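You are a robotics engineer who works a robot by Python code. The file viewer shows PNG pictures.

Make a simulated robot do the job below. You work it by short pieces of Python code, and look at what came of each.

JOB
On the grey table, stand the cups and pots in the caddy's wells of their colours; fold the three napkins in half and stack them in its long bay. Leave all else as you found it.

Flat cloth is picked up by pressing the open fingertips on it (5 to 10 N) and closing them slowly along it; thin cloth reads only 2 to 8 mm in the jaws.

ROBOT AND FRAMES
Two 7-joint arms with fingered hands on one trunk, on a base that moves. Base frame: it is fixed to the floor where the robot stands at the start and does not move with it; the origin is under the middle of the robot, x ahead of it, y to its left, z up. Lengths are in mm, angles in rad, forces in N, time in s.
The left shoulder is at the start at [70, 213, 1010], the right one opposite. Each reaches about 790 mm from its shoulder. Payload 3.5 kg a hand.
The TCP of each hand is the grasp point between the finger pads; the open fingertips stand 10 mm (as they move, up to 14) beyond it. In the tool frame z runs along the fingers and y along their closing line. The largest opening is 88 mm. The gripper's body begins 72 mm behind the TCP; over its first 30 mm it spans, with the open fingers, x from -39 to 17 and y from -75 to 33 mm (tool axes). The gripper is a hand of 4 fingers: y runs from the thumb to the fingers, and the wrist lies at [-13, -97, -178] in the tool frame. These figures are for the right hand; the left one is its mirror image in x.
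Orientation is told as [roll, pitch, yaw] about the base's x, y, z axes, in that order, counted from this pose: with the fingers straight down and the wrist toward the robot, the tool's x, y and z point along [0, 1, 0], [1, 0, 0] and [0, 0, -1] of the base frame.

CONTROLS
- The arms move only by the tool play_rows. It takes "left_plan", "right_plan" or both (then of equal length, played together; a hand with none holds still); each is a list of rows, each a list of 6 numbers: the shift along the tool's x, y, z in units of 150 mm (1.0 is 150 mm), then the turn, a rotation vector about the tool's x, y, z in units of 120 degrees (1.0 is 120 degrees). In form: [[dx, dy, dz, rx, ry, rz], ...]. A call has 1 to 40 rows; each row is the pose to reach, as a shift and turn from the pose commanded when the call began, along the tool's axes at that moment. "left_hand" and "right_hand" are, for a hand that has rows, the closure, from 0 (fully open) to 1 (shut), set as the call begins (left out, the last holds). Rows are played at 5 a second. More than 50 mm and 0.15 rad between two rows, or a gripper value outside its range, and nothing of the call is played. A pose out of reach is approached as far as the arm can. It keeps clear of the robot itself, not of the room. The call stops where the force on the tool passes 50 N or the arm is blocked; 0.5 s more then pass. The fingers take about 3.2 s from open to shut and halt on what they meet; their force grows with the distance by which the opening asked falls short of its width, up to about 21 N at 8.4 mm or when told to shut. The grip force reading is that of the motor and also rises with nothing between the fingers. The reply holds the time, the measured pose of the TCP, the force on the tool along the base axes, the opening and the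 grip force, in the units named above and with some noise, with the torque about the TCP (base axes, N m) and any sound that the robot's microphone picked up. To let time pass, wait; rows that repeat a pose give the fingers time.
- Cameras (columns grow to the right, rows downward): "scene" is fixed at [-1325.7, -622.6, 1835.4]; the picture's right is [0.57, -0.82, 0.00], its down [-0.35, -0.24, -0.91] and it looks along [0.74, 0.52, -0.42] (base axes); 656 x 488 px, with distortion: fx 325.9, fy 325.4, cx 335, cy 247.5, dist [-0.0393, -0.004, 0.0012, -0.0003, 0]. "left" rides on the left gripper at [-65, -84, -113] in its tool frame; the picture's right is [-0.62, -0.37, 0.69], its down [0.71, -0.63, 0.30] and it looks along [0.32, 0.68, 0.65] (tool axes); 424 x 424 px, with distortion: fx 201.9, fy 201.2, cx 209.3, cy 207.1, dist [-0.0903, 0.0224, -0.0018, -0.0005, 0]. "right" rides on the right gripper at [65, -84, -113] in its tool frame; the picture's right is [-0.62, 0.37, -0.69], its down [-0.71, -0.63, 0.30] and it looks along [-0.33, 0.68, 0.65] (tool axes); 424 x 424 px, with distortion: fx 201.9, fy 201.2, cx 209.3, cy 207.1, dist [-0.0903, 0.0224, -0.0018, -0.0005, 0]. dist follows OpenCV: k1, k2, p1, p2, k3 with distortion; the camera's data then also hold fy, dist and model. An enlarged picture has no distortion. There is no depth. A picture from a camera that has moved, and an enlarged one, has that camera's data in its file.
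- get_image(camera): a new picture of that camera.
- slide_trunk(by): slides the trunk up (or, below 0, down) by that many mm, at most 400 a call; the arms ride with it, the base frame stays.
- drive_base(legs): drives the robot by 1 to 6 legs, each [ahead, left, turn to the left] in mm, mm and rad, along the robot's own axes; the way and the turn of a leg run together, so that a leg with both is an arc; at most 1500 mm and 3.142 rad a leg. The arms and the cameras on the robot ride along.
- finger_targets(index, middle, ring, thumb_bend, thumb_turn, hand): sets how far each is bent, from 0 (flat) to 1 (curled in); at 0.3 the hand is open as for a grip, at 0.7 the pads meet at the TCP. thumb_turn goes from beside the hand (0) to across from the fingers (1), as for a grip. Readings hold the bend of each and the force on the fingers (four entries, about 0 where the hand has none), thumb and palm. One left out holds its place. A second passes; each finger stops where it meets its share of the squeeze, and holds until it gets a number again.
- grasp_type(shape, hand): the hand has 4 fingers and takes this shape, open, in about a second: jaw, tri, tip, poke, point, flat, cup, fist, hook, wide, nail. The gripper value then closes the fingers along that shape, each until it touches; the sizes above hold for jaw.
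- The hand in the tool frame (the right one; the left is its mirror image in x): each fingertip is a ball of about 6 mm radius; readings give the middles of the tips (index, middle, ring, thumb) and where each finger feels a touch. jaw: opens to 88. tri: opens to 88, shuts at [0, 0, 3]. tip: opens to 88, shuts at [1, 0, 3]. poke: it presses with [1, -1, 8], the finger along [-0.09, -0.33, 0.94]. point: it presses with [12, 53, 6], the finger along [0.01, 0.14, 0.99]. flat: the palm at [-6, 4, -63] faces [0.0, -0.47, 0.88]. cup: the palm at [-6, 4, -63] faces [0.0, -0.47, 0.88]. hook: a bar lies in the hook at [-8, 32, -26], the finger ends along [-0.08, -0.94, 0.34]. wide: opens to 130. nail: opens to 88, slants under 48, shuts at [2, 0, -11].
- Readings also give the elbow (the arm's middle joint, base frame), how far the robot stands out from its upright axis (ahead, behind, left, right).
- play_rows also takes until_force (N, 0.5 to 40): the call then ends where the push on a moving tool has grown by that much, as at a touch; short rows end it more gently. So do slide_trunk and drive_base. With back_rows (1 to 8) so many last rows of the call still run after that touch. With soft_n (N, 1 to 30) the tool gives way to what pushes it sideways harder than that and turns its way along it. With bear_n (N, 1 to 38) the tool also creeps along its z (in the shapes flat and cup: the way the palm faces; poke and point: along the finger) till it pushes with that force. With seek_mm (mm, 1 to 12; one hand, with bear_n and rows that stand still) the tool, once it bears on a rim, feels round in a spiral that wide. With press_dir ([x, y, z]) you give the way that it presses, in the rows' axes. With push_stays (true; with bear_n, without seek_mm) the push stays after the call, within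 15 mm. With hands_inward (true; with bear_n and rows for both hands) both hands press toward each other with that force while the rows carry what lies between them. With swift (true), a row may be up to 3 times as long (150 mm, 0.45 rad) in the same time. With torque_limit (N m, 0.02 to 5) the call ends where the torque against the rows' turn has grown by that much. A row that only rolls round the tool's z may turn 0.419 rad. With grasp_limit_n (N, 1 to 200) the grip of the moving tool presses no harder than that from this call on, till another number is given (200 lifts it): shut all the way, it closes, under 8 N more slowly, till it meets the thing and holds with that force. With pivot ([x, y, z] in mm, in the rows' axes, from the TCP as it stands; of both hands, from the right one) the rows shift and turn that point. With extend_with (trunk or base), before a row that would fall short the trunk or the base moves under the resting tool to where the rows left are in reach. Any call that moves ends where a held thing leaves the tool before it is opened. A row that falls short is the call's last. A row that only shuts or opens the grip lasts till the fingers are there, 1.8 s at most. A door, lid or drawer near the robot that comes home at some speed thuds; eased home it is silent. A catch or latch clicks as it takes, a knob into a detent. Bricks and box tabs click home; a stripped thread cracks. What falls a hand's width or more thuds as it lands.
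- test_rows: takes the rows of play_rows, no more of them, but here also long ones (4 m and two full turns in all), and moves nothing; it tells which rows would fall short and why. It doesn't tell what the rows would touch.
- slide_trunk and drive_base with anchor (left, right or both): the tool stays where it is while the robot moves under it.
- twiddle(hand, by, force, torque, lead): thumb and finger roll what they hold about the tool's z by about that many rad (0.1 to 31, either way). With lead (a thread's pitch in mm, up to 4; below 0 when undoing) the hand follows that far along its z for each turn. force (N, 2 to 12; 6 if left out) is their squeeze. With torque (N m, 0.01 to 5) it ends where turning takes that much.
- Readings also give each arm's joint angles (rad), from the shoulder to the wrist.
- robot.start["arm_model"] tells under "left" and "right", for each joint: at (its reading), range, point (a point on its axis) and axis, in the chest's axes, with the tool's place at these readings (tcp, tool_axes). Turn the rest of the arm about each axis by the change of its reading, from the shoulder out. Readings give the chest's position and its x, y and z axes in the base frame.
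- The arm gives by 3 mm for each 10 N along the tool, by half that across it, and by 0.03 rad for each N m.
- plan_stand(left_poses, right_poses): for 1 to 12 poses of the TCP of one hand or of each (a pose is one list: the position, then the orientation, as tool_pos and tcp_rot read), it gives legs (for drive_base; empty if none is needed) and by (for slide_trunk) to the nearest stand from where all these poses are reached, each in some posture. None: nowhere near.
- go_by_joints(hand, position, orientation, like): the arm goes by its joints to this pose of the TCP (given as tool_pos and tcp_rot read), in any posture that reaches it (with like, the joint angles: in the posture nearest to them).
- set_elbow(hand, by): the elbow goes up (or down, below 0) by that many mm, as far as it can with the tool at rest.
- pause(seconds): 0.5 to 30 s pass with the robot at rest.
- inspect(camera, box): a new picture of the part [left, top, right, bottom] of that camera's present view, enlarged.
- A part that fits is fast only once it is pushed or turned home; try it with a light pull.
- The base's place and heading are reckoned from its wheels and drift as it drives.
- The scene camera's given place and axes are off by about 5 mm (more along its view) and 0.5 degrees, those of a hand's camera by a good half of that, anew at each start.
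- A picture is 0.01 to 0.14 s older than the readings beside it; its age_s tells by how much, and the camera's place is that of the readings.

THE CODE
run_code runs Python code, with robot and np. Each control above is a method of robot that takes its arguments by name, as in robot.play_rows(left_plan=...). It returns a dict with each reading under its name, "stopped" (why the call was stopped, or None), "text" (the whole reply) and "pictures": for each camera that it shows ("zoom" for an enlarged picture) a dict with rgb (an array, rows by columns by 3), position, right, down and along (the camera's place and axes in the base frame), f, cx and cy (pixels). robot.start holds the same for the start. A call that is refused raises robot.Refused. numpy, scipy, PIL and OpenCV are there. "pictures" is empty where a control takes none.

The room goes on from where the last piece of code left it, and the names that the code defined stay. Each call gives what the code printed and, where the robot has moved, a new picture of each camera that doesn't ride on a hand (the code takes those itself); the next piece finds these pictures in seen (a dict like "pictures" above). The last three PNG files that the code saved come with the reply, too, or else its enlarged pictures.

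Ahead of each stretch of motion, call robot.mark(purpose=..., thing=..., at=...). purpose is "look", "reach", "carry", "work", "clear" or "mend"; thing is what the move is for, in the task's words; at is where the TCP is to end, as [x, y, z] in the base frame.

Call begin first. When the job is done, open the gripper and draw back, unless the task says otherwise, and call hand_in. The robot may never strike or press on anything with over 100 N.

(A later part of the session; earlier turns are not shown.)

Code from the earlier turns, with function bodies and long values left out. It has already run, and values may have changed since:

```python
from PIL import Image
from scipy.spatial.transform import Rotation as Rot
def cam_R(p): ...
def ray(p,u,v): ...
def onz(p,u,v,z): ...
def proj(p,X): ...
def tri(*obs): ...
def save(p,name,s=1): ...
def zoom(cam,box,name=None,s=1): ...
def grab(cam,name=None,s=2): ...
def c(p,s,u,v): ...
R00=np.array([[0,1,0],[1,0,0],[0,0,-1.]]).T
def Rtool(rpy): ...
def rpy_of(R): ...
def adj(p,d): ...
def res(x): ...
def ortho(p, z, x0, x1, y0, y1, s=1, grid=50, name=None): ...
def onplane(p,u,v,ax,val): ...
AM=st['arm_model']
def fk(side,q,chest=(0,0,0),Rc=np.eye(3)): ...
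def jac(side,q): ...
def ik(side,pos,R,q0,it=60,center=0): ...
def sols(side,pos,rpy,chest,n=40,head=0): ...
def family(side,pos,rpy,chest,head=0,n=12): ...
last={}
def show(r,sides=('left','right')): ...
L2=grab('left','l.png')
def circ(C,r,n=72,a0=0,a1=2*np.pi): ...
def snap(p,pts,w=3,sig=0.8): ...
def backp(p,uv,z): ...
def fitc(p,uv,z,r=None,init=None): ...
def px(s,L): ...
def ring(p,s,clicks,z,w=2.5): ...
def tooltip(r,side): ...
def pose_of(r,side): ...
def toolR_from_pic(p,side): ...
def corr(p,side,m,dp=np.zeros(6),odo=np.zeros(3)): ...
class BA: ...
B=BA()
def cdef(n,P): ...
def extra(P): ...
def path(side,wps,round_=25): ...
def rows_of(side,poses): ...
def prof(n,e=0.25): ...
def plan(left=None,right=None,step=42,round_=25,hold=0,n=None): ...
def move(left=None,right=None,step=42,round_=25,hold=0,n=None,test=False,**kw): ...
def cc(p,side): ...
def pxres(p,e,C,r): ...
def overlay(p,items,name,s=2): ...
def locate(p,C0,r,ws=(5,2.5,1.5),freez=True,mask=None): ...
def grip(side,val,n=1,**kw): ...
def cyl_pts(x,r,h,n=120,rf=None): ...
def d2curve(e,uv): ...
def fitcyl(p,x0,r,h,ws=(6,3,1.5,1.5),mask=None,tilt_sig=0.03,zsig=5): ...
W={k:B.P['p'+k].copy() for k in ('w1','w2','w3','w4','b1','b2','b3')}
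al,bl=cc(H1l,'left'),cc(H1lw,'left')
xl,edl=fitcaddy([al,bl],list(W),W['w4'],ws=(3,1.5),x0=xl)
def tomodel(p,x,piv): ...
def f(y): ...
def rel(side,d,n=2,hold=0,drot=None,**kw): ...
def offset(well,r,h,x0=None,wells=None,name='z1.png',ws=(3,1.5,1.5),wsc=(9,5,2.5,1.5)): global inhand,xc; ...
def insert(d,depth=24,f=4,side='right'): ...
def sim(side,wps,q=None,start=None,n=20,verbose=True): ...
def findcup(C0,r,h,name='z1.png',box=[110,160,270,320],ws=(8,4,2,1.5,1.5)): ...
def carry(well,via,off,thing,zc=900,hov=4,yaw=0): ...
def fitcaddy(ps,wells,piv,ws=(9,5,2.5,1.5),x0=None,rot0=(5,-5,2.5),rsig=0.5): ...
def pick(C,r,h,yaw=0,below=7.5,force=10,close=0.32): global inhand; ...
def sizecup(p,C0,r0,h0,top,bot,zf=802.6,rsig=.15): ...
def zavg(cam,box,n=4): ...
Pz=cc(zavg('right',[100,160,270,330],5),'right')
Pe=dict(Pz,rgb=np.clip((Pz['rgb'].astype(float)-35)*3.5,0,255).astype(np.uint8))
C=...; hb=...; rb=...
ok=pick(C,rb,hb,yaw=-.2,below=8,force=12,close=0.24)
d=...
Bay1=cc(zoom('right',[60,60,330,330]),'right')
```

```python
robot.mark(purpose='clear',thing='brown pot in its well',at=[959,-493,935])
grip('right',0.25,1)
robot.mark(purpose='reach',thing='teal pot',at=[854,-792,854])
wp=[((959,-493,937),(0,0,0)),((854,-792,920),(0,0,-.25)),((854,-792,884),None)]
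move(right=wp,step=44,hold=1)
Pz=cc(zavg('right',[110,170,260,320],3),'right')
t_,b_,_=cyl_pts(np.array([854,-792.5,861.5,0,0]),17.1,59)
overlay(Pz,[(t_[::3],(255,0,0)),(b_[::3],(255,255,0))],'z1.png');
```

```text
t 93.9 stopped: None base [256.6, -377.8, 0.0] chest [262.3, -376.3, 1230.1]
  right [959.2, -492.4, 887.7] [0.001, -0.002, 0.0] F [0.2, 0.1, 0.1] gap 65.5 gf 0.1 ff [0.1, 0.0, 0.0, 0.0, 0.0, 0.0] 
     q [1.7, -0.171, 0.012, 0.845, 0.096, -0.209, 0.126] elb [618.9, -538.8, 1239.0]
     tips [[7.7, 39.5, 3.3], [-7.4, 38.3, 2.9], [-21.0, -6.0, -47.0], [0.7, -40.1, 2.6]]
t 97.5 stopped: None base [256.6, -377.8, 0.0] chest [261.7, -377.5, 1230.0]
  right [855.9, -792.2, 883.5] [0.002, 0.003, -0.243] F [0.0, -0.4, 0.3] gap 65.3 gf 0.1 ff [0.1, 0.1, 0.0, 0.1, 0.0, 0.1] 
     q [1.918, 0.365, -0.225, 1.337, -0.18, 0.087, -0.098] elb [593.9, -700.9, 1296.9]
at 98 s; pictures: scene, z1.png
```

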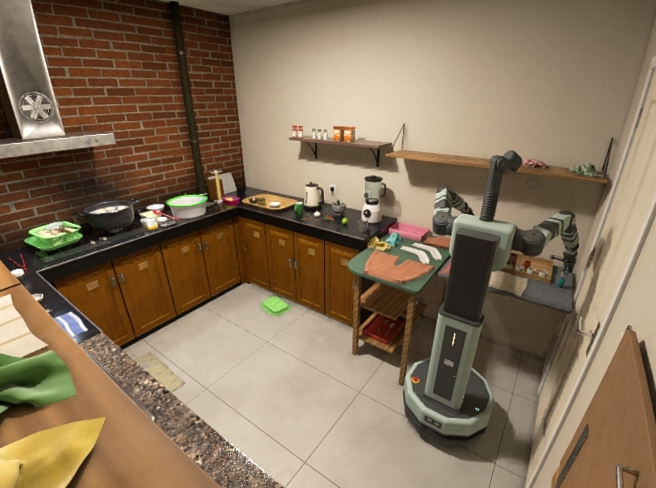

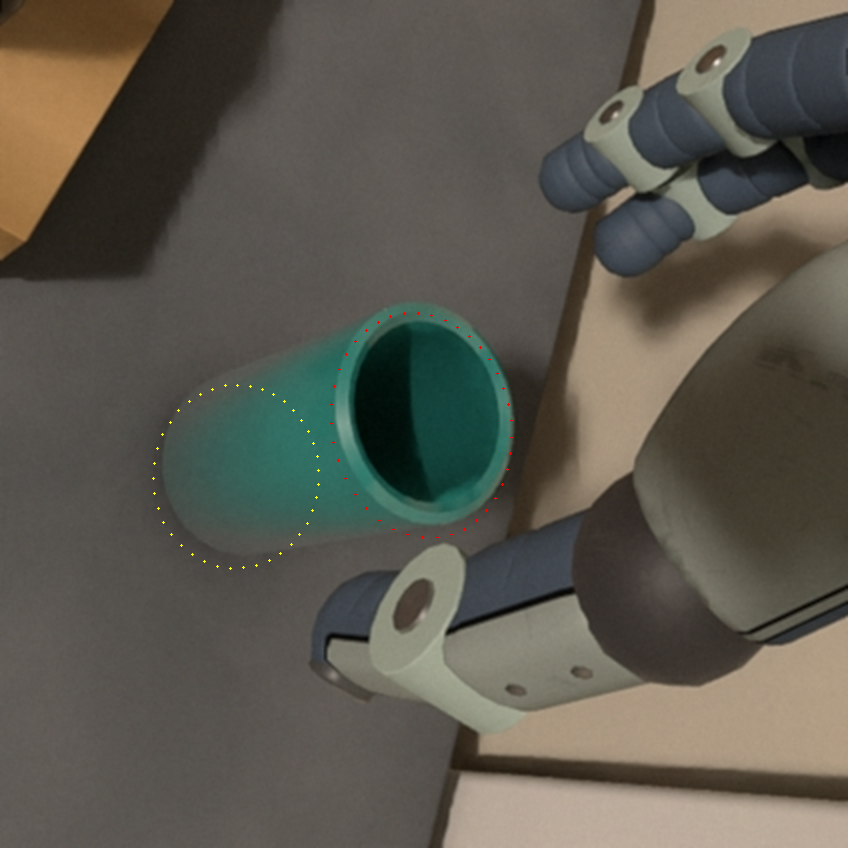

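```python
C,rt,ht=sizecup(Pz,[856,-791],17.1,59,[(415,302),(513,420),(335,405),(360,327),(475,328),(370,495),(435,524),(495,490)],[(162,465),(172,510),(205,543),(245,554),(178,412),(215,378)])
if abs(rt-17.1)<.5 and abs(ht-59)<3:
    ok=pick(C,rt,ht,yaw=-.25,below=7.5,force=10,close=0.47); print(ok)
    if last['right_gripper_force']>5 and abs(last['right_finger_gap']-27)<6:
        carry('b3',[],np.array([-1.0,3.7,1.4]),'teal pot to the teal well',zc=922)
        d=offset('b3',rt,ht,x0=[-1.0,3.7,1.4,5,-5,2.5],wells=['b3'],wsc=(4,3,2,1.5))
        pl=cc(zoom('left',[220,40,290,110],'z3.png',2),'left')
```

```text
[ 856.65 -793.06  802.66   17.17   57.63] 107 24
[ 856.63 -793.12  802.63   17.18   57.57] 109 27
[ 856.64 -793.13  802.63   17.17   57.53] 109 30
t 98.6 stopped: None base [256.6, -377.8, 0.0] chest [261.8, -377.5, 1230.0]
  right [856.6, -793.7, 852.5] [-0.003, 0.0, -0.251] F [0.4, 0.1, 0.3] gap 46.8 gf 0.1 ff [0.0, 0.0, 0.0, 0.0, 0.1, 0.0] 
     q [1.817, 0.37, -0.195, 1.264, -0.171, 0.112, -0.079] elb [599.0, -701.0, 1269.0]
t 100.3 stopped: None base [256.6, -377.8, 0.0] chest [261.8, -377.5, 1230.0]
  right [856.5, -793.7, 852.7] [-0.003, 0.0, -0.251] F [0.5, 0.0, 0.4] gap 26.4 gf 6.9 ff [4.2, 4.2, 0.0, 0.0, 7.9, 0.0] 
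     q [1.819, 0.368, -0.195, 1.264, -0.171, 0.112, -0.079] elb [599.1, -701.0, 1270.1]
     tips [[7.0, 18.9, 2.3], [-7.1, 18.3, 3.7], [-21.2, -6.1, -50.1], [-0.7, -21.3, 3.1]]
in hand (array([ 1.3 ,  0.24, -8.6 ]), array([ 2.18,  0.48, 48.93])) tilt [10.99 -7.21] 75 51
False
t 103.4 stopped: None base [256.6, -377.8, 0.0] chest [262.3, -377.2, 1230.1]
  right [960.2, -675.1, 880.6] [0.004, 0.002, -0.005] F [0.1, 0.1, 0.1] gap 25.9 gf 6.7 ff [3.4, 3.5, 0.0, 0.0, 6.5, 0.0] 
     q [1.656, 0.18, -0.079, 0.775, -0.166, -0.23, -0.066] elb [618.0, -644.1, 1226.0]
caddy [-1.26  4.06  2.19  4.96 -4.8   2.49] [('b3', 54), ('b3', 56)] 
cup tilt [36.59  5.28] n 76 49 foot in tool [ 3.14 -0.12 49.14] 
well-foot [-0.12 -0.78 -3.29]
at 103 s; pictures: scene, z2.png, z1.png, z3.png
```

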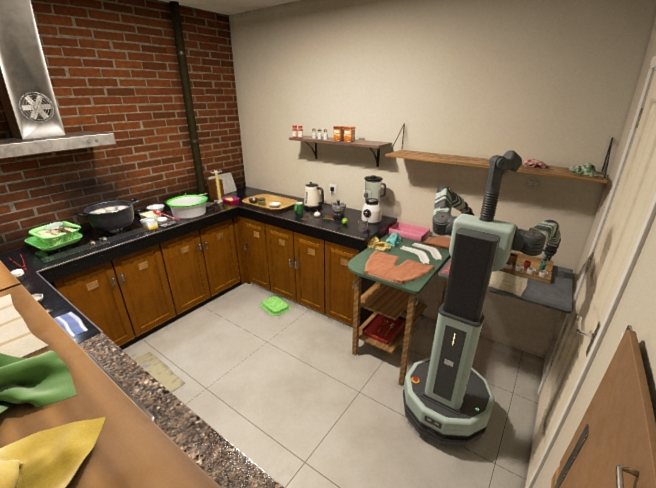

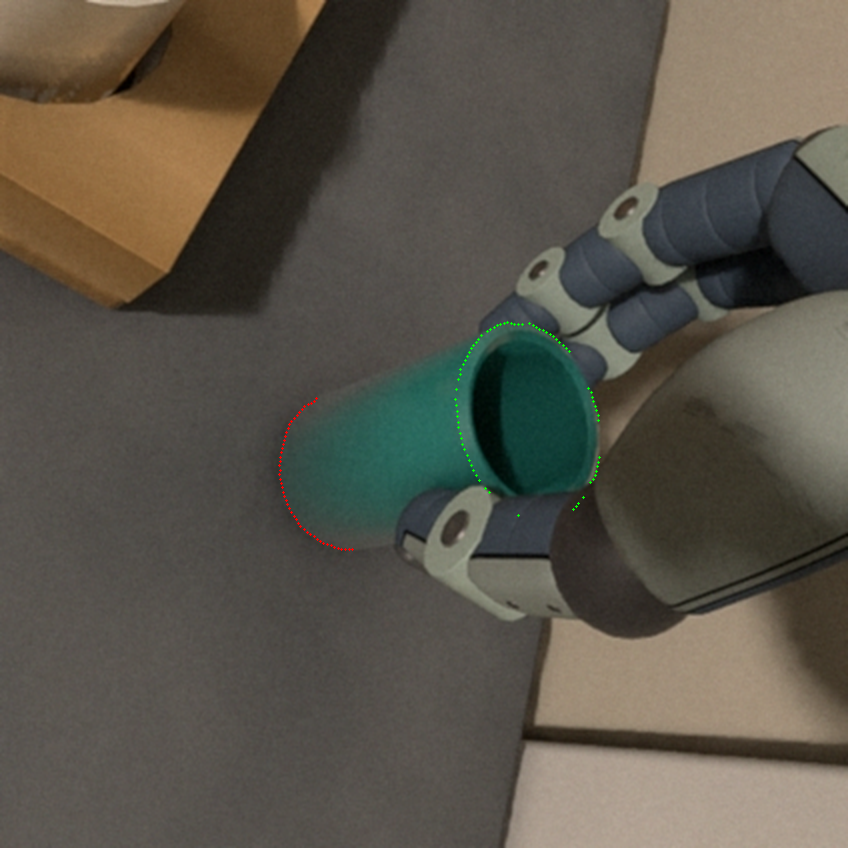

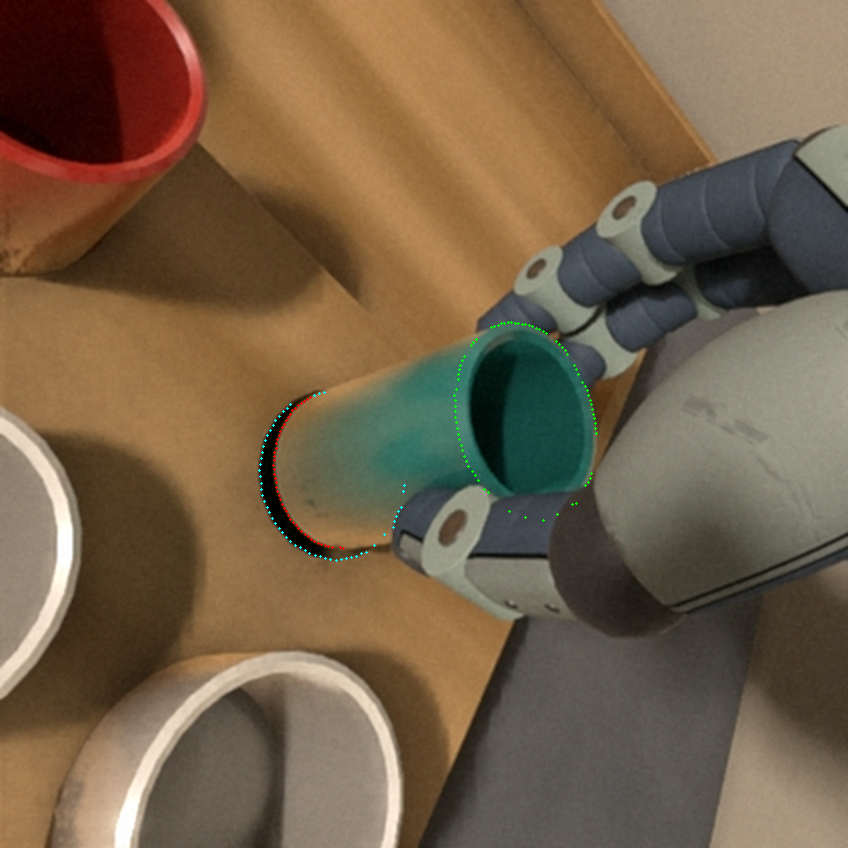

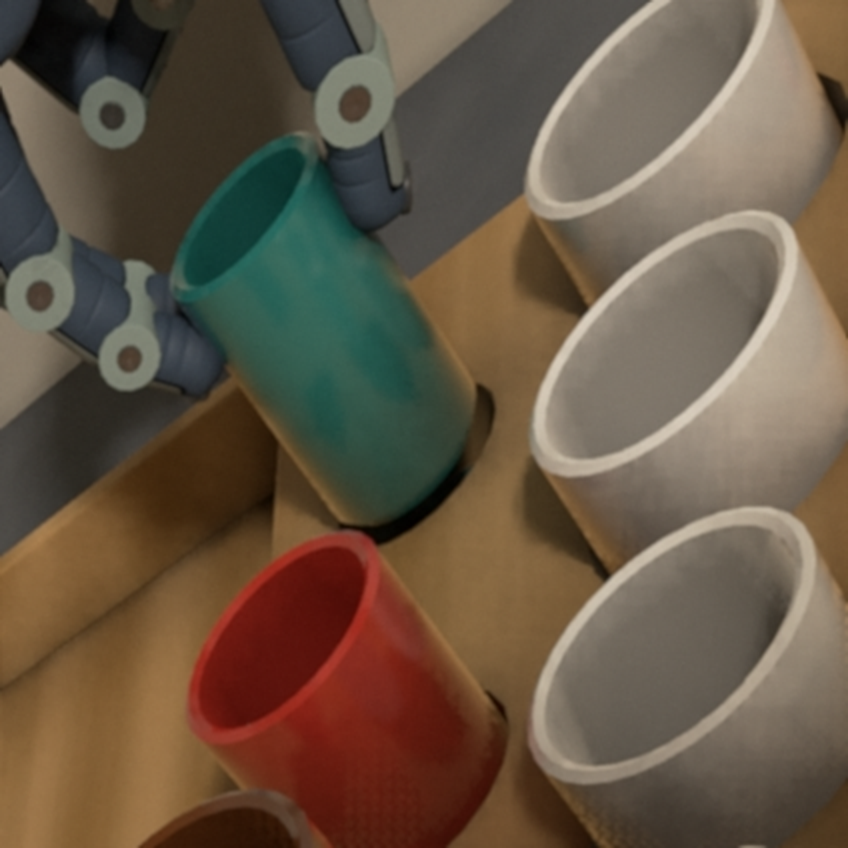

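```python
r=insert([-0.3,-0.5,d[2]],depth=19,f=3)
zoom('right',[90,140,280,330],'z1.png',2); R5=grab('right','z2.png'); L5=grab('left','z3.png')
```

```text
t 105.4 stopped: None base [256.6, -377.8, 0.0] chest [261.9, -377.0, 1230.1]
  right [960.3, -675.8, 860.9] [0.005, 0.0, -0.005] F [0.2, 0.5, 1.4] gap 26.2 gf 7.5 ff [3.5, 4.0, 0.1, 0.0, 6.8, 0.0] 
     q [1.58, 0.185, -0.065, 0.689, -0.168, -0.239, -0.063] elb [617.1, -645.0, 1203.9]
sank below the wood by 16.4
at 105 s; pictures: scene, z1.png, z2.png, z3.png
```

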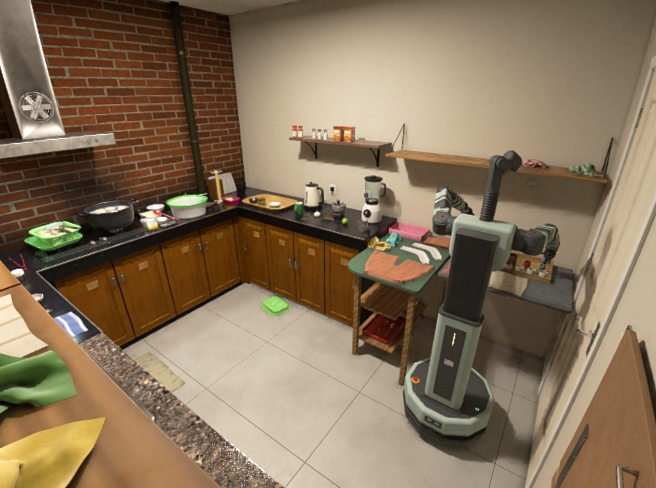

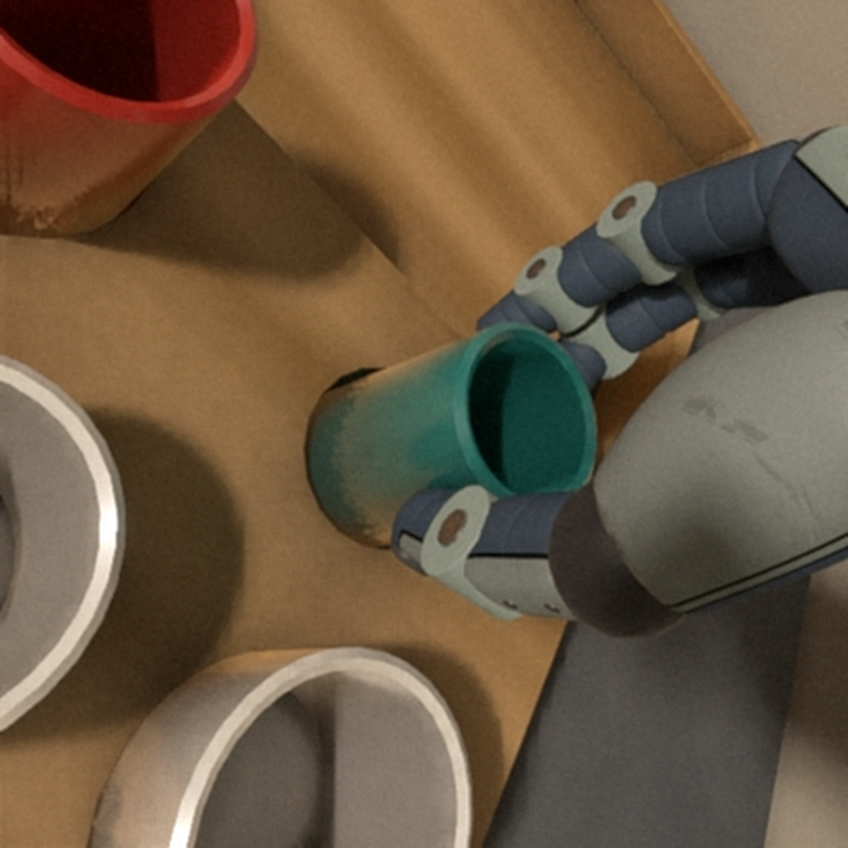

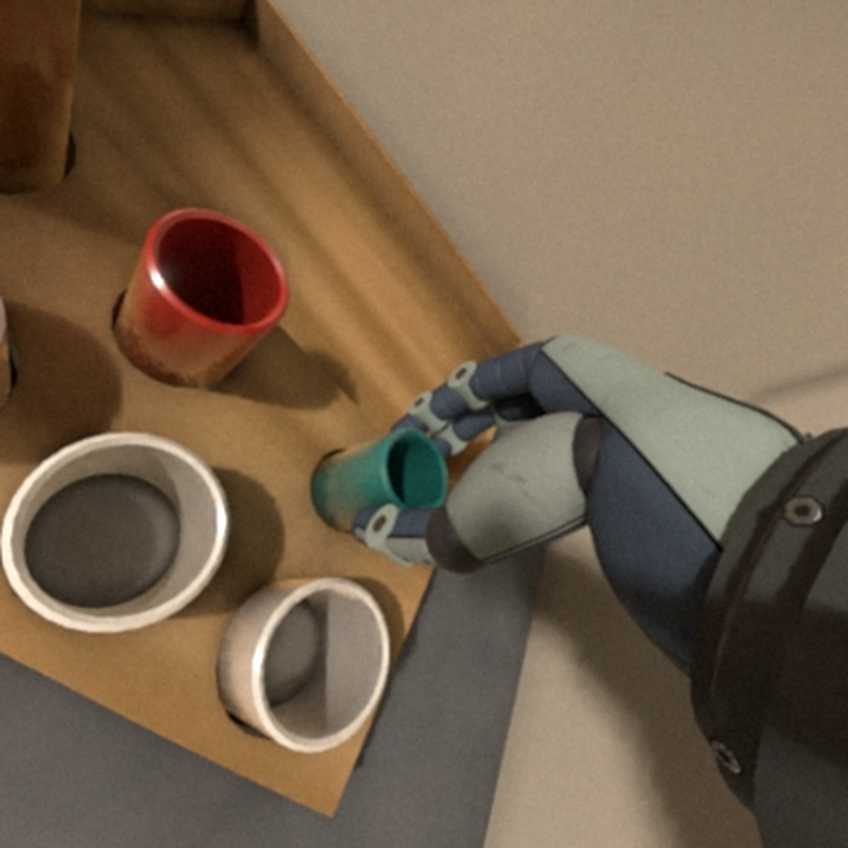

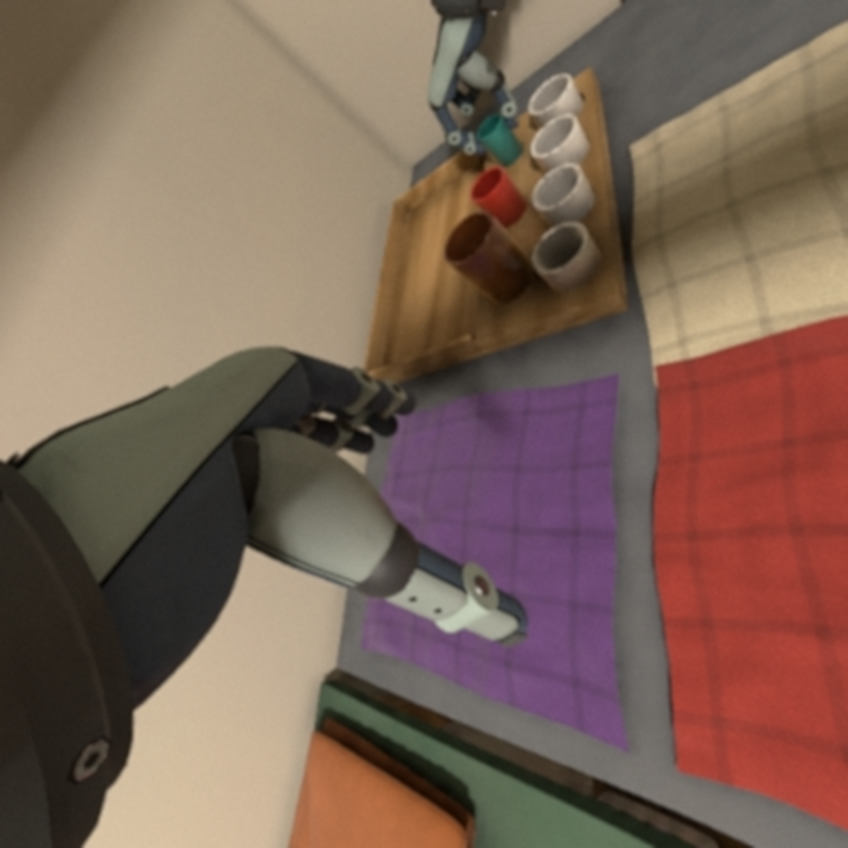

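```python
Ln=zavg('left',[170,120,424,374],2); Ln2=zavg('left',[250,120,424,424],2)
l2=B.cam('La'); L2c=corr(L2,'left',B.P['mleft'],B.P['gl2'])
ortho(L2c,804,560,1200,-780,-90,1.5,50,'z1.png');
L5c=tomodel(cc(L5,'left'),xl,W['w4'])
ortho(L5c,804,560,1200,-780,-90,1.5,50,'z2.png');
bm=tomodel(Bay1,np.array([-1.5,4.7,1.6,5,-5,2.5]),W['b1']); lw=tomodel(bl,xl,W['w4'])
a1=ortho(B.cam('La'),826,930,1200,-780,-400,2.2,50); a2=ortho(bm,826,930,1200,-780,-400,2.2,50)
Image.fromarray(np.vstack([a1,a2])).save('z3.png')
```

```text
at 105 s; pictures: z1.png, z2.png, z3.png
```

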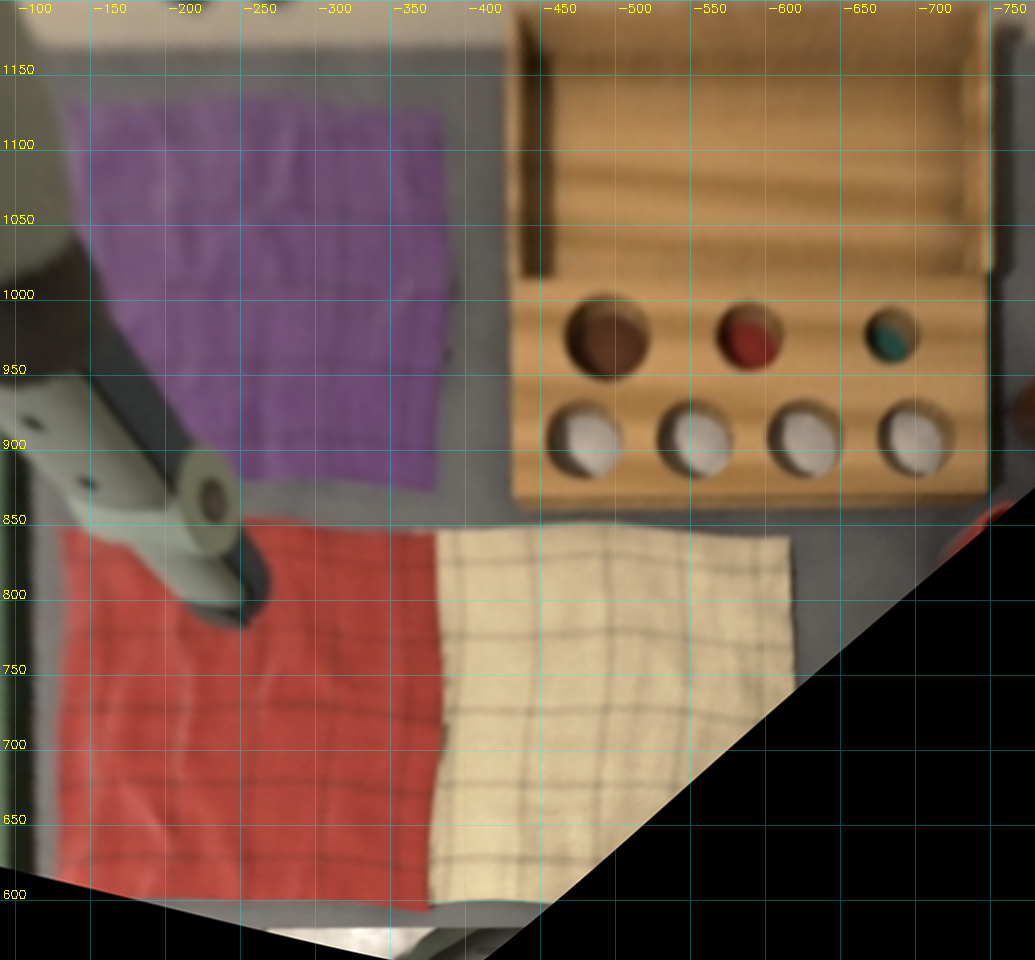

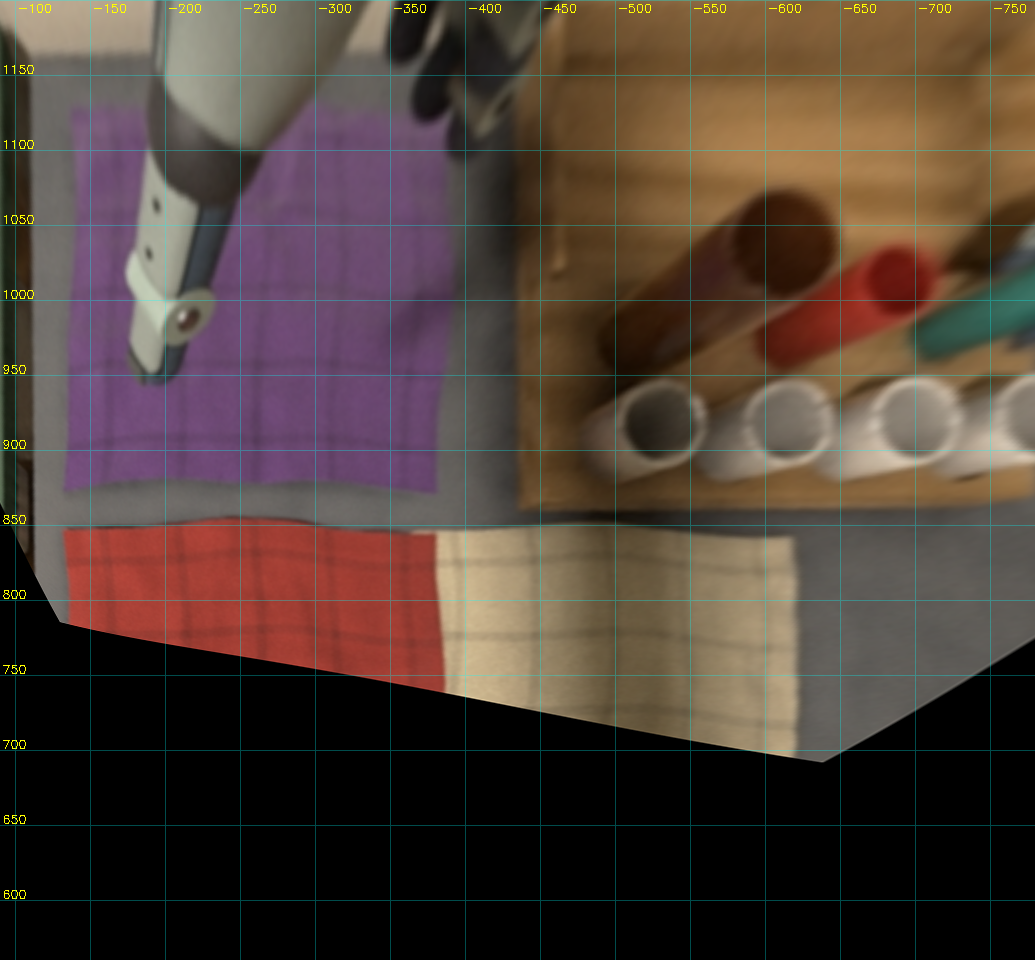

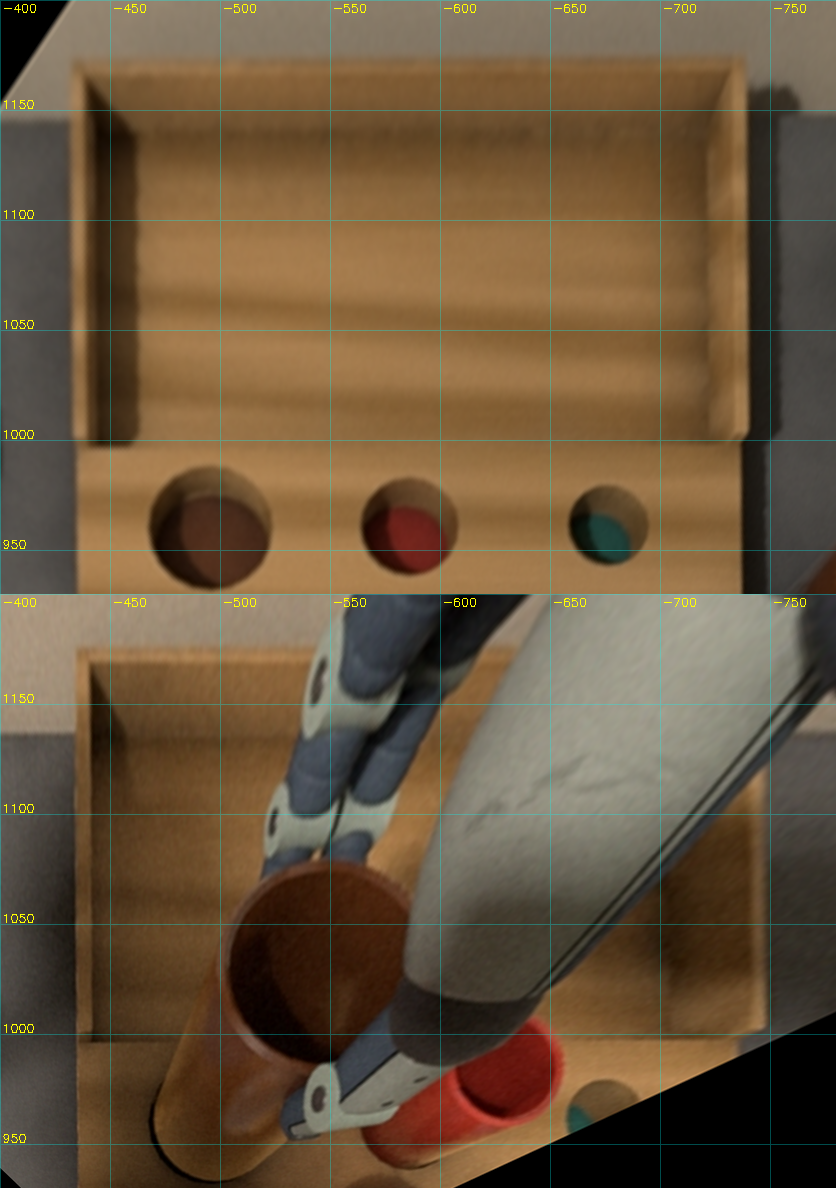

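```python
def ik2(side,pos,R,q0,it=25,soft=0.2):
    """least-motion IK with a push away from joint ends, like the arm seems to do"""
    rg=np.array(AM[side]['range']); q=np.array(q0,float)
    for k in range(it):
        tcp,Rt_,J,pts=jac(side,q); e=np.r_[(pos-tcp)/300,Rot.from_matrix(R@Rt_.T).as_rotvec()]
        g=np.maximum(0,rg[:,0]+soft-q)-np.maximum(0,q-rg[:,1]+soft)
        if np.linalg.norm(e)<1e-3 and k>3: break
        dq=J.T@np.linalg.solve(J@J.T+1e-3*np.eye(6),e)+(np.eye(7)-np.linalg.pinv(J)@J)@g
        dq*=min(1,.3/np.abs(dq).max()); q=np.clip(q+dq,rg[:,0],rg[:,1])
    return q,np.linalg.norm(e),pts,np.minimum(q-rg[:,0],rg[:,1]-q).min()
def simseq(seq,qs=None,cur=None):
    qs=qs or {s:np.array(last[s+'_joint angles']) for s in('left','right')}
    ch=np.array(last['chest position']); cur=cur or {s:np.array(last[s+'_tool_pos'])-ch for s in qs}
    for nm,chest,(x,yc,z) in seq:
        o=[]
        for s,sg in(('left',1),('right',-1)):
            tg=np.array([x,yc+sg*100,z])-chest; mm=9; em=0
            for u in np.linspace(0,1,9)[1:]:
                qs[s],e,pts,mg=ik2(s,cur[s]+(tg-cur[s])*u,R00,qs[s]); mm=min(mm,mg); em=max(em,e)
            cur[s]=tg; o.append(f"{s[0]} err {em:.3f} mg {mm:.2f} q2 {qs[s][1]:.2f} q4 {qs[s][3]:.2f} q5 {qs[s][4]:.2f} elb {(pts[3]+chest).round()}")
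        print(nm,'|',' | '.join(o))
Pc=np.array([262,-377,1230.])
for Qc in (np.array([520,-470,1230.]),np.array([540,-430,1230.])):
    print(Qc)
    dd=Qc-Pc
    simseq([('red',Pc,(722,-255,812)),('lift',Pc,(1000-dd[0]+20,-440-dd[1],1030)),('overbay',Qc,(1030,-586,1030)),('low',Qc,(1010,-586,920)),('end',Qc,(1115,-586,822)),('up',Qc,(1090,-586,920)),('purple',Qc,(1002,-259,920)),('purple',Qc,(1002,-259,812)),('lift',Qc,(1030,-259,950)),('bay',Qc,(1030,-586,950)),('end',Qc,(1115,-586,832))])
```

```text
[ 520. -470. 1230.]
red | l err 0.000 mg 0.58 q2 0.56 q4 1.94 q5 0.21 elb [ 587.  -15. 1252.] | r err 0.001 mg 0.12 q2 -0.28 q4 1.60 q5 0.82 elb [ 610. -490. 1239.]
lift | l err 0.000 mg 0.41 q2 0.38 q4 2.07 q5 0.83 elb [ 554.  -70. 1401.] | r err 0.000 mg 0.19 q2 0.19 q4 2.00 q5 0.85 elb [ 565. -622. 1408.]
overbay | l err 0.000 mg 0.34 q2 -0.06 q4 1.74 q5 0.95 elb [ 836. -295. 1388.] | r err 0.000 mg 0.44 q2 0.63 q4 2.07 q5 0.68 elb [ 776. -842. 1394.]
low | l err 0.000 mg 0.25 q2 -0.15 q4 1.73 q5 0.89 elb [ 863. -321. 1320.] | r err 0.000 mg 0.43 q2 0.62 q4 2.05 q5 0.50 elb [ 818. -840. 1330.]
end | l err 0.000 mg 0.17 q2 -0.23 q4 1.00 q5 0.64 elb [ 871. -340. 1204.] | r err 0.000 mg 0.53 q2 0.41 q4 1.39 q5 0.29 elb [ 866. -784. 1236.]
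up | l err 0.000 mg 0.19 q2 -0.13 q4 1.37 q5 0.80 elb [ 872. -315. 1292.] | r err 0.000 mg 0.80 q2 0.52 q4 1.71 q5 0.46 elb [ 840. -813. 1315.]
purple | l err 0.000 mg 0.39 q2 0.85 q4 2.03 q5 0.29 elb [ 764.  -38. 1331.] | r err 0.000 mg 0.08 q2 -0.33 q4 1.40 q5 1.13 elb [ 857. -563. 1272.]
purple | l err 0.000 mg 0.51 q2 0.77 q4 1.80 q5 0.02 elb [ 807.  -56. 1253.] | r err 0.000 mg 0.09 q2 -0.26 q4 1.12 q5 1.04 elb [ 855. -579. 1151.]
lift | l err 0.000 mg 0.56 q2 0.81 q4 1.95 q5 0.36 elb [ 766.  -48. 1345.] | r err 0.000 mg 0.15 q2 -0.22 q4 1.25 q5 1.32 elb [ 871. -590. 1236.]
bay | l err 0.000 mg 0.28 q2 -0.12 q4 1.69 q5 0.89 elb [ 859. -312. 1337.] | r err 0.000 mg 0.16 q2 0.89 q4 1.98 q5 0.95 elb [ 793. -894. 1256.]
end | l err 0.000 mg 0.17 q2 -0.23 q4 1.03 q5 0.65 elb [ 872. -338. 1213.] | r err 0.000 mg 0.58 q2 0.63 q4 1.39 q5 0.53 elb [ 838. -835. 1188.]
[ 540. -430. 1230.]
red | l err 0.000 mg 0.58 q2 0.56 q4 1.94 q5 0.21 elb [ 587.  -15. 1252.] | r err 0.001 mg 0.12 q2 -0.28 q4 1.60 q5 0.82 elb [ 610. -490. 1239.]
lift | l err 0.000 mg 0.38 q2 0.28 q4 2.10 q5 0.93 elb [ 564. -102. 1402.] | r err 0.000 mg 0.20 q2 0.29 q4 2.14 q5 0.80 elb [ 550. -655. 1418.]
overbay | l err 0.000 mg 0.24 q2 -0.17 q4 1.69 q5 1.03 elb [ 852. -288. 1383.] | r err 0.000 mg 0.34 q2 0.77 q4 2.14 q5 0.66 elb [ 764. -836. 1390.]
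low | l err 0.000 mg 0.17 q2 -0.23 q4 1.66 q5 1.04 elb [ 882. -304. 1302.] | r err 0.000 mg 0.37 q2 0.78 q4 2.12 q5 0.43 elb [ 805. -840. 1327.]
end | l err 0.000 mg 0.14 q2 -0.26 q4 0.93 q5 0.78 elb [ 885. -312. 1184.] | r err 0.000 mg 0.47 q2 0.53 q4 1.47 q5 0.23 elb [ 871. -779. 1241.]
up | l err 0.000 mg 0.17 q2 -0.14 q4 1.29 q5 1.02 elb [ 896. -282. 1259.] | r err 0.000 mg 0.72 q2 0.65 q4 1.79 q5 0.41 elb [ 837. -809. 1317.]
purple | l err 0.000 mg 0.38 q2 1.02 q4 2.13 q5 0.62 elb [ 771.   27. 1280.] | r err 0.000 mg 0.16 q2 -0.24 q4 1.64 q5 1.11 elb [ 883. -547. 1293.]
purple | l err 0.000 mg 0.40 q2 0.90 q4 1.91 q5 0.21 elb [ 805.    6. 1221.] | r err 0.000 mg 0.16 q2 -0.22 q4 1.39 q5 1.03 elb [ 888. -552. 1187.]
lift | l err 0.000 mg 0.45 q2 0.98 q4 2.06 q5 0.71 elb [ 778.   19. 1295.] | r err 0.000 mg 0.19 q2 -0.13 q4 1.54 q5 1.25 elb [ 894. -576. 1276.]
bay | l err 0.000 mg 0.27 q2 -0.13 q4 1.60 q5 1.15 elb [ 890. -280. 1298.] | r err 0.000 mg 0.24 q2 1.01 q4 2.06 q5 0.82 elb [ 780. -879. 1274.]
end | l err 0.000 mg 0.16 q2 -0.24 q4 0.96 q5 0.80 elb [ 887. -308. 1191.] | r err 0.000 mg 0.51 q2 0.72 q4 1.49 q5 0.43 elb [ 844. -819. 1209.]
at 105 s; pictures: none, as the robot has not moved
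```

```python
robot.mark(purpose='clear',thing='teal pot in its well',at=[960,-676,915])
grip('right',0.46,1)
robot.mark(purpose='reach',thing='red napkin',at=[722,-255,812])
robot.grasp_type(shape='tri',hand='left')
wl=[((724,-155,900),(0,0,0)),((724,-155,850),None)]
wr=[((960,-676,918),(0,0,0)),((720,-349,905),(0,0,0)),((720,-349,850),None)]
r=move(left=wl,right=wr,step=44,hold=1,left_hand=0.42,right_hand=0.42)
if r:
    print(r['left_fingertips'],r['right_fingertips'])
    Rn=grab('right','z1.png'); Lnn=grab('left','z2.png')
    a1=ortho(cc(Rn,'right'),804.5,570,880,-420,-100,2.5,25); a2=ortho(cc(Lnn,'left'),805.5,570,880,-420,-100,2.5,25)
    Image.fromarray(np.hstack([a2,a1])).save('z3.png')
```

```text
t 106.8 stopped: None base [256.6, -377.8, 0.0] chest [262.1, -377.2, 1230.1]
  right [959.7, -675.8, 859.8] [0.004, 0.002, -0.005] F [0.2, 0.0, -0.2] gap 47.0 gf 0.0 ff [0.0, 0.1, 0.0, 0.1, 0.0, 0.1] 
     q [1.578, 0.185, -0.066, 0.691, -0.168, -0.239, -0.063] elb [617.1, -645.0, 1203.9]
     tips [[8.4, 29.2, 3.4], [-6.8, 30.0, 2.3], [-20.6, -6.8, -47.1], [-0.4, -31.0, 2.5]]
t 112.1 stopped: None base [256.6, -377.8, 0.0] chest [260.9, -375.2, 1230.9]
  left [723.6, -155.4, 850.7] [-0.002, -0.002, 0.0] F [-0.3, -0.3, 0.0] gap 51.1 gf 0.1 ff [0.1, 0.0, 0.1, 0.0, 0.0, 0.0] 
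     q [1.883, 0.606, 0.443, 2.03, 0.314, 0.719, -0.49] elb [572.1, -6.0, 1282.8]
  right [718.8, -349.7, 847.8] [-0.007, -0.004, -0.002] F [-0.3, 0.4, 0.0] gap 51.6 gf 0.1 ff [0.0, 0.0, 0.1, 0.0, 0.0, 0.0] 
     q [1.745, -0.229, 0.773, 1.676, 0.942, 0.529, 0.353] elb [609.0, -503.2, 1260.0]
[[-6.5, 31.5, 4.4], [6.7, 31.6, 2.7], [20.8, -5.5, -46.9], [0.0, -32.5, 3.0]] [[6.6, 30.5, 4.1], [-7.1, 31.2, 3.1], [-20.7, -5.9, -46.2], [-0.6, -31.8, 2.4]]
at 112 s; pictures: scene, z1.png, z2.png, z3.png
```

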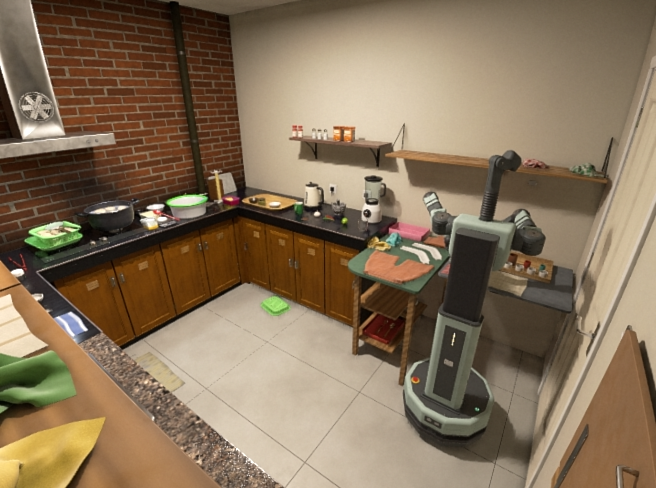

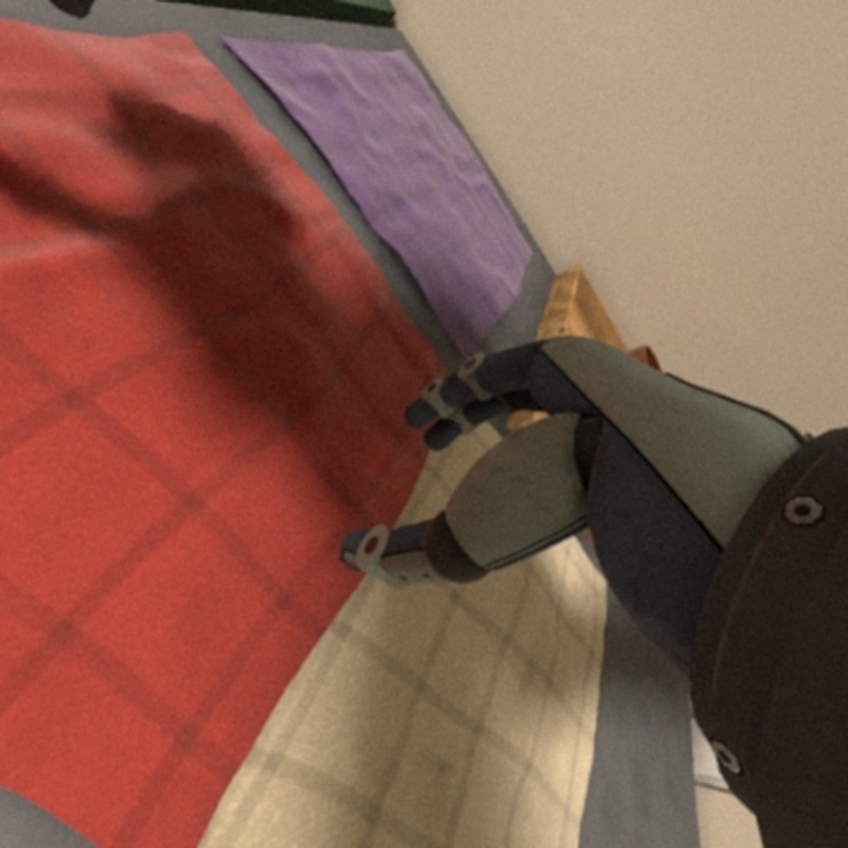

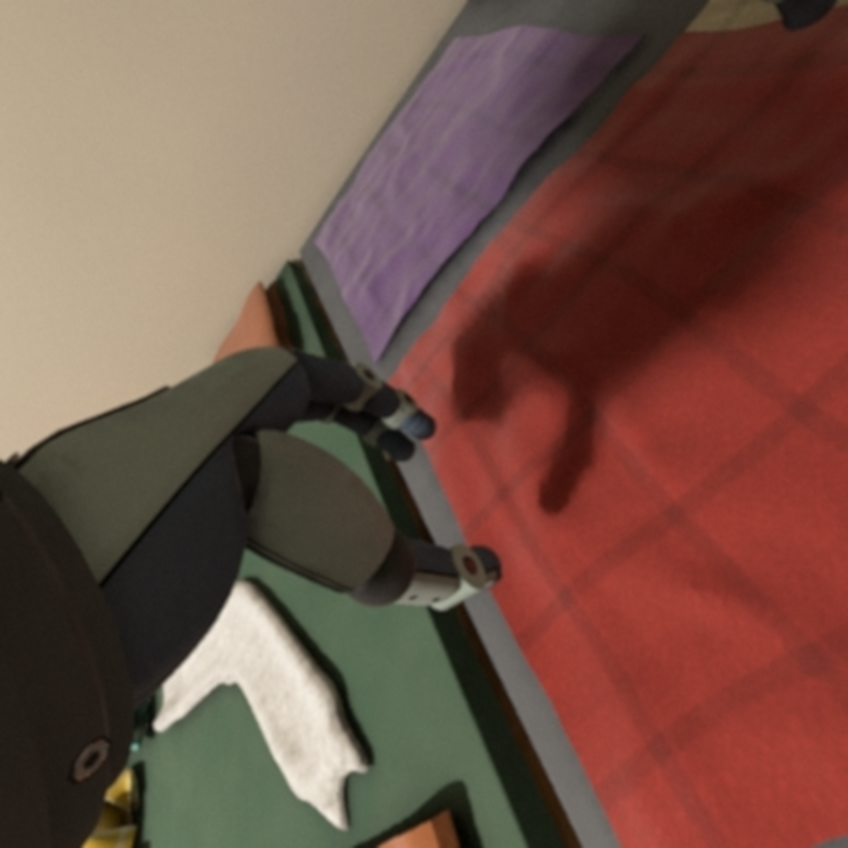

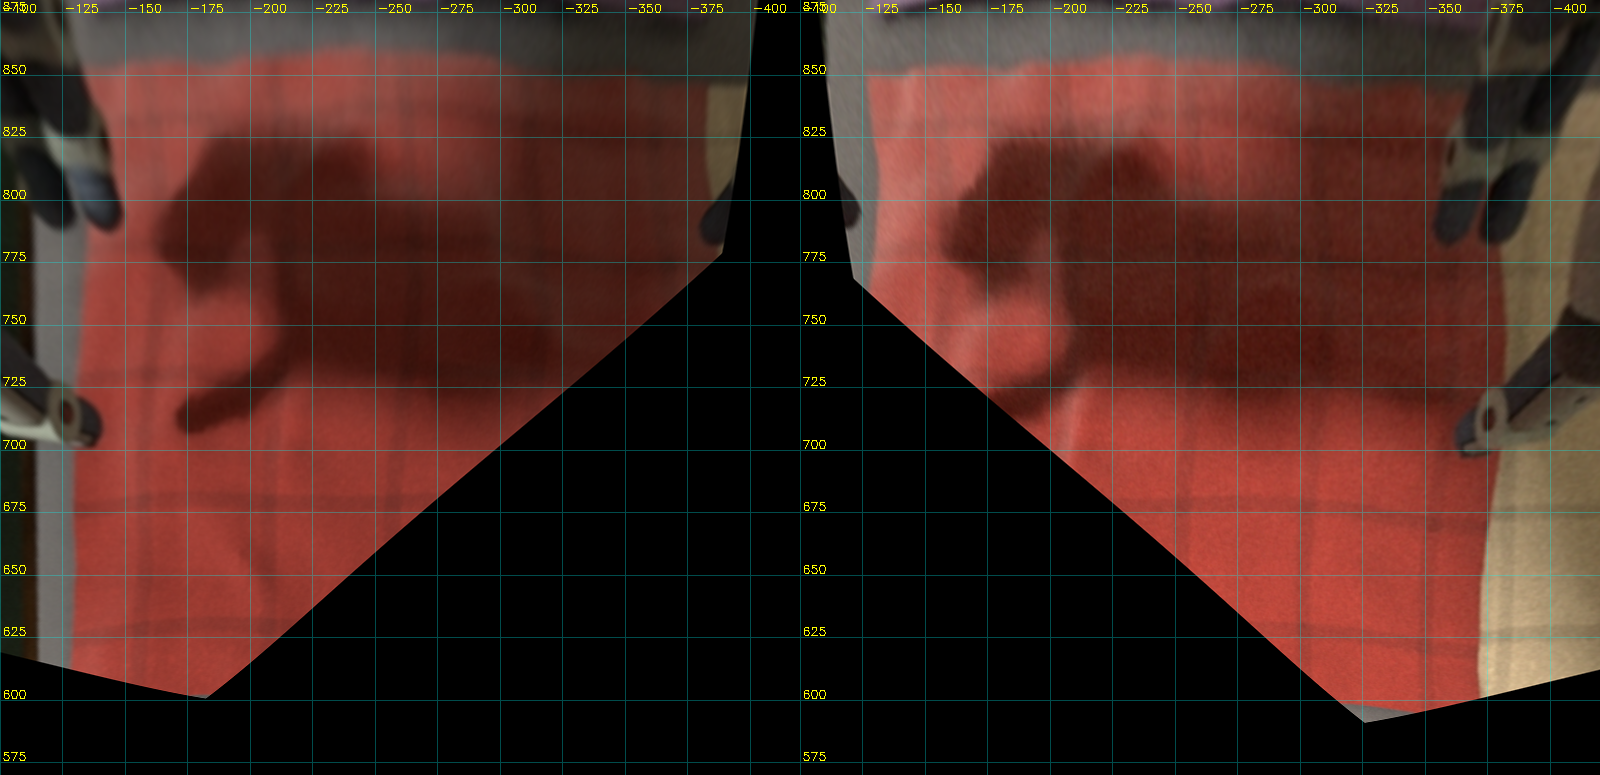

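```python
def both(n,dl=(0,0,0),dr=None,**kw):
    dr=dl if dr is None else dr; pl={}
    for s,d in (('left',dl),('right',dr)):
        p0,Rm0=pose_of(last,s); pl[s+'_plan']=[[float(v) for v in np.r_[Rm0.T@(np.array(d,float)*(i+1)/n)/150,0,0,0]] for i in range(n)]
    r=show(robot.play_rows(**pl,**kw)); print('   tips L',r['left_fingertips'],'\n   tips R',r['right_fingertips']); return r
robot.mark(purpose='reach',thing='red napkin',at=[723,-252,813])
move(left=[((727,-155,820),(0,0,0))],right=[((719.5,-349,819),(0,0,0))],step=16)
r=both(5,bear_n=7); print(r['text'][:300])
a=zoom('right',[110,150,270,310]); b=zoom('left',[154,150,314,310])
def pair(b,a,name,s=2): Image.fromarray(np.hstack([b['rgb'],a['rgb']])).resize((int(848*s),int(424*s)),Image.LANCZOS).save(name)
pair(b,a,'z1.png')
```

```text
t 113.2 stopped: None base [256.6, -377.8, 0.0] chest [261.2, -375.7, 1229.9]
  left [726.9, -154.9, 819.3] [-0.002, -0.002, 0.0] F [-0.3, -0.3, -0.1] gap 51.1 gf 0.0 ff [0.0, 0.1, 0.0, 0.0, 0.0, 0.0] 
     q [1.778, 0.588, 0.447, 1.944, 0.237, 0.73, -0.545] elb [579.0, -10.0, 1257.0]
  right [720.0, -349.7, 819.1] [0.0, 0.002, 0.007] F [0.1, -0.2, 0.3] gap 51.6 gf 0.0 ff [0.0, 0.1, 0.0, 0.1, 0.0, 0.0] 
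     q [1.658, -0.223, 0.745, 1.606, 0.895, 0.567, 0.286] elb [610.9, -504.8, 1233.9]
t 114.7 stopped: None base [256.6, -377.8, 0.0] chest [258.5, -375.9, 1230.1]
  left [726.6, -155.0, 814.0] [-0.002, -0.007, 0.003] F [-0.4, 0.1, 6.6] gap 51.1 gf 0.1 ff [0.0, 0.0, 0.1, 0.0, 0.0, 0.0] 
     q [1.756, 0.579, 0.445, 1.922, 0.218, 0.735, -0.55] elb [581.1, -12.9, 1251.0]
  right [719.9, -349.0, 810.6] [0.0, -0.007, 0.007] F [-0.5, -0.8, 7.9] gap 51.6 gf 0.0 ff [0.2, 0.1, 0.0, 0.1, 0.0, 0.0] 
     q [1.632, -0.236, 0.726, 1.574, 0.88, 0.579, 0.278] elb [610.1, -502.0, 1226.0]
   tips L [[-7.7, 31.8, 3.0], [7.4, 31.1, 3.2], [20.8, -5.5, -46.9], [0.0, -32.5, 3.0]] 
   tips R [[6.6, 30.5, 4.1], [-7.1, 31.2, 3.1], [-20.7, -5.9, -46.2], [-0.6, -31.8, 2.4]]
clock: 114.7
left_tool_pos: [726.6, -155.0, 814.0]
left_tcp_rot: [-0.002, -0.007, 0.003]
left_contact_force: [-0.4, 0.1, 6.6]
left_mean force: [-0.53, 0.0, 3.92]
left_ft_torque: [0.06, -0.19, 0.02]
left_finger_gap: 51.1
left_gripper_force: 0.1
left_shape: tri
left_bend: [0.47, 0.47, 0.95, 0.47, 0.99
at 115 s; pictures: scene, z1.png
```

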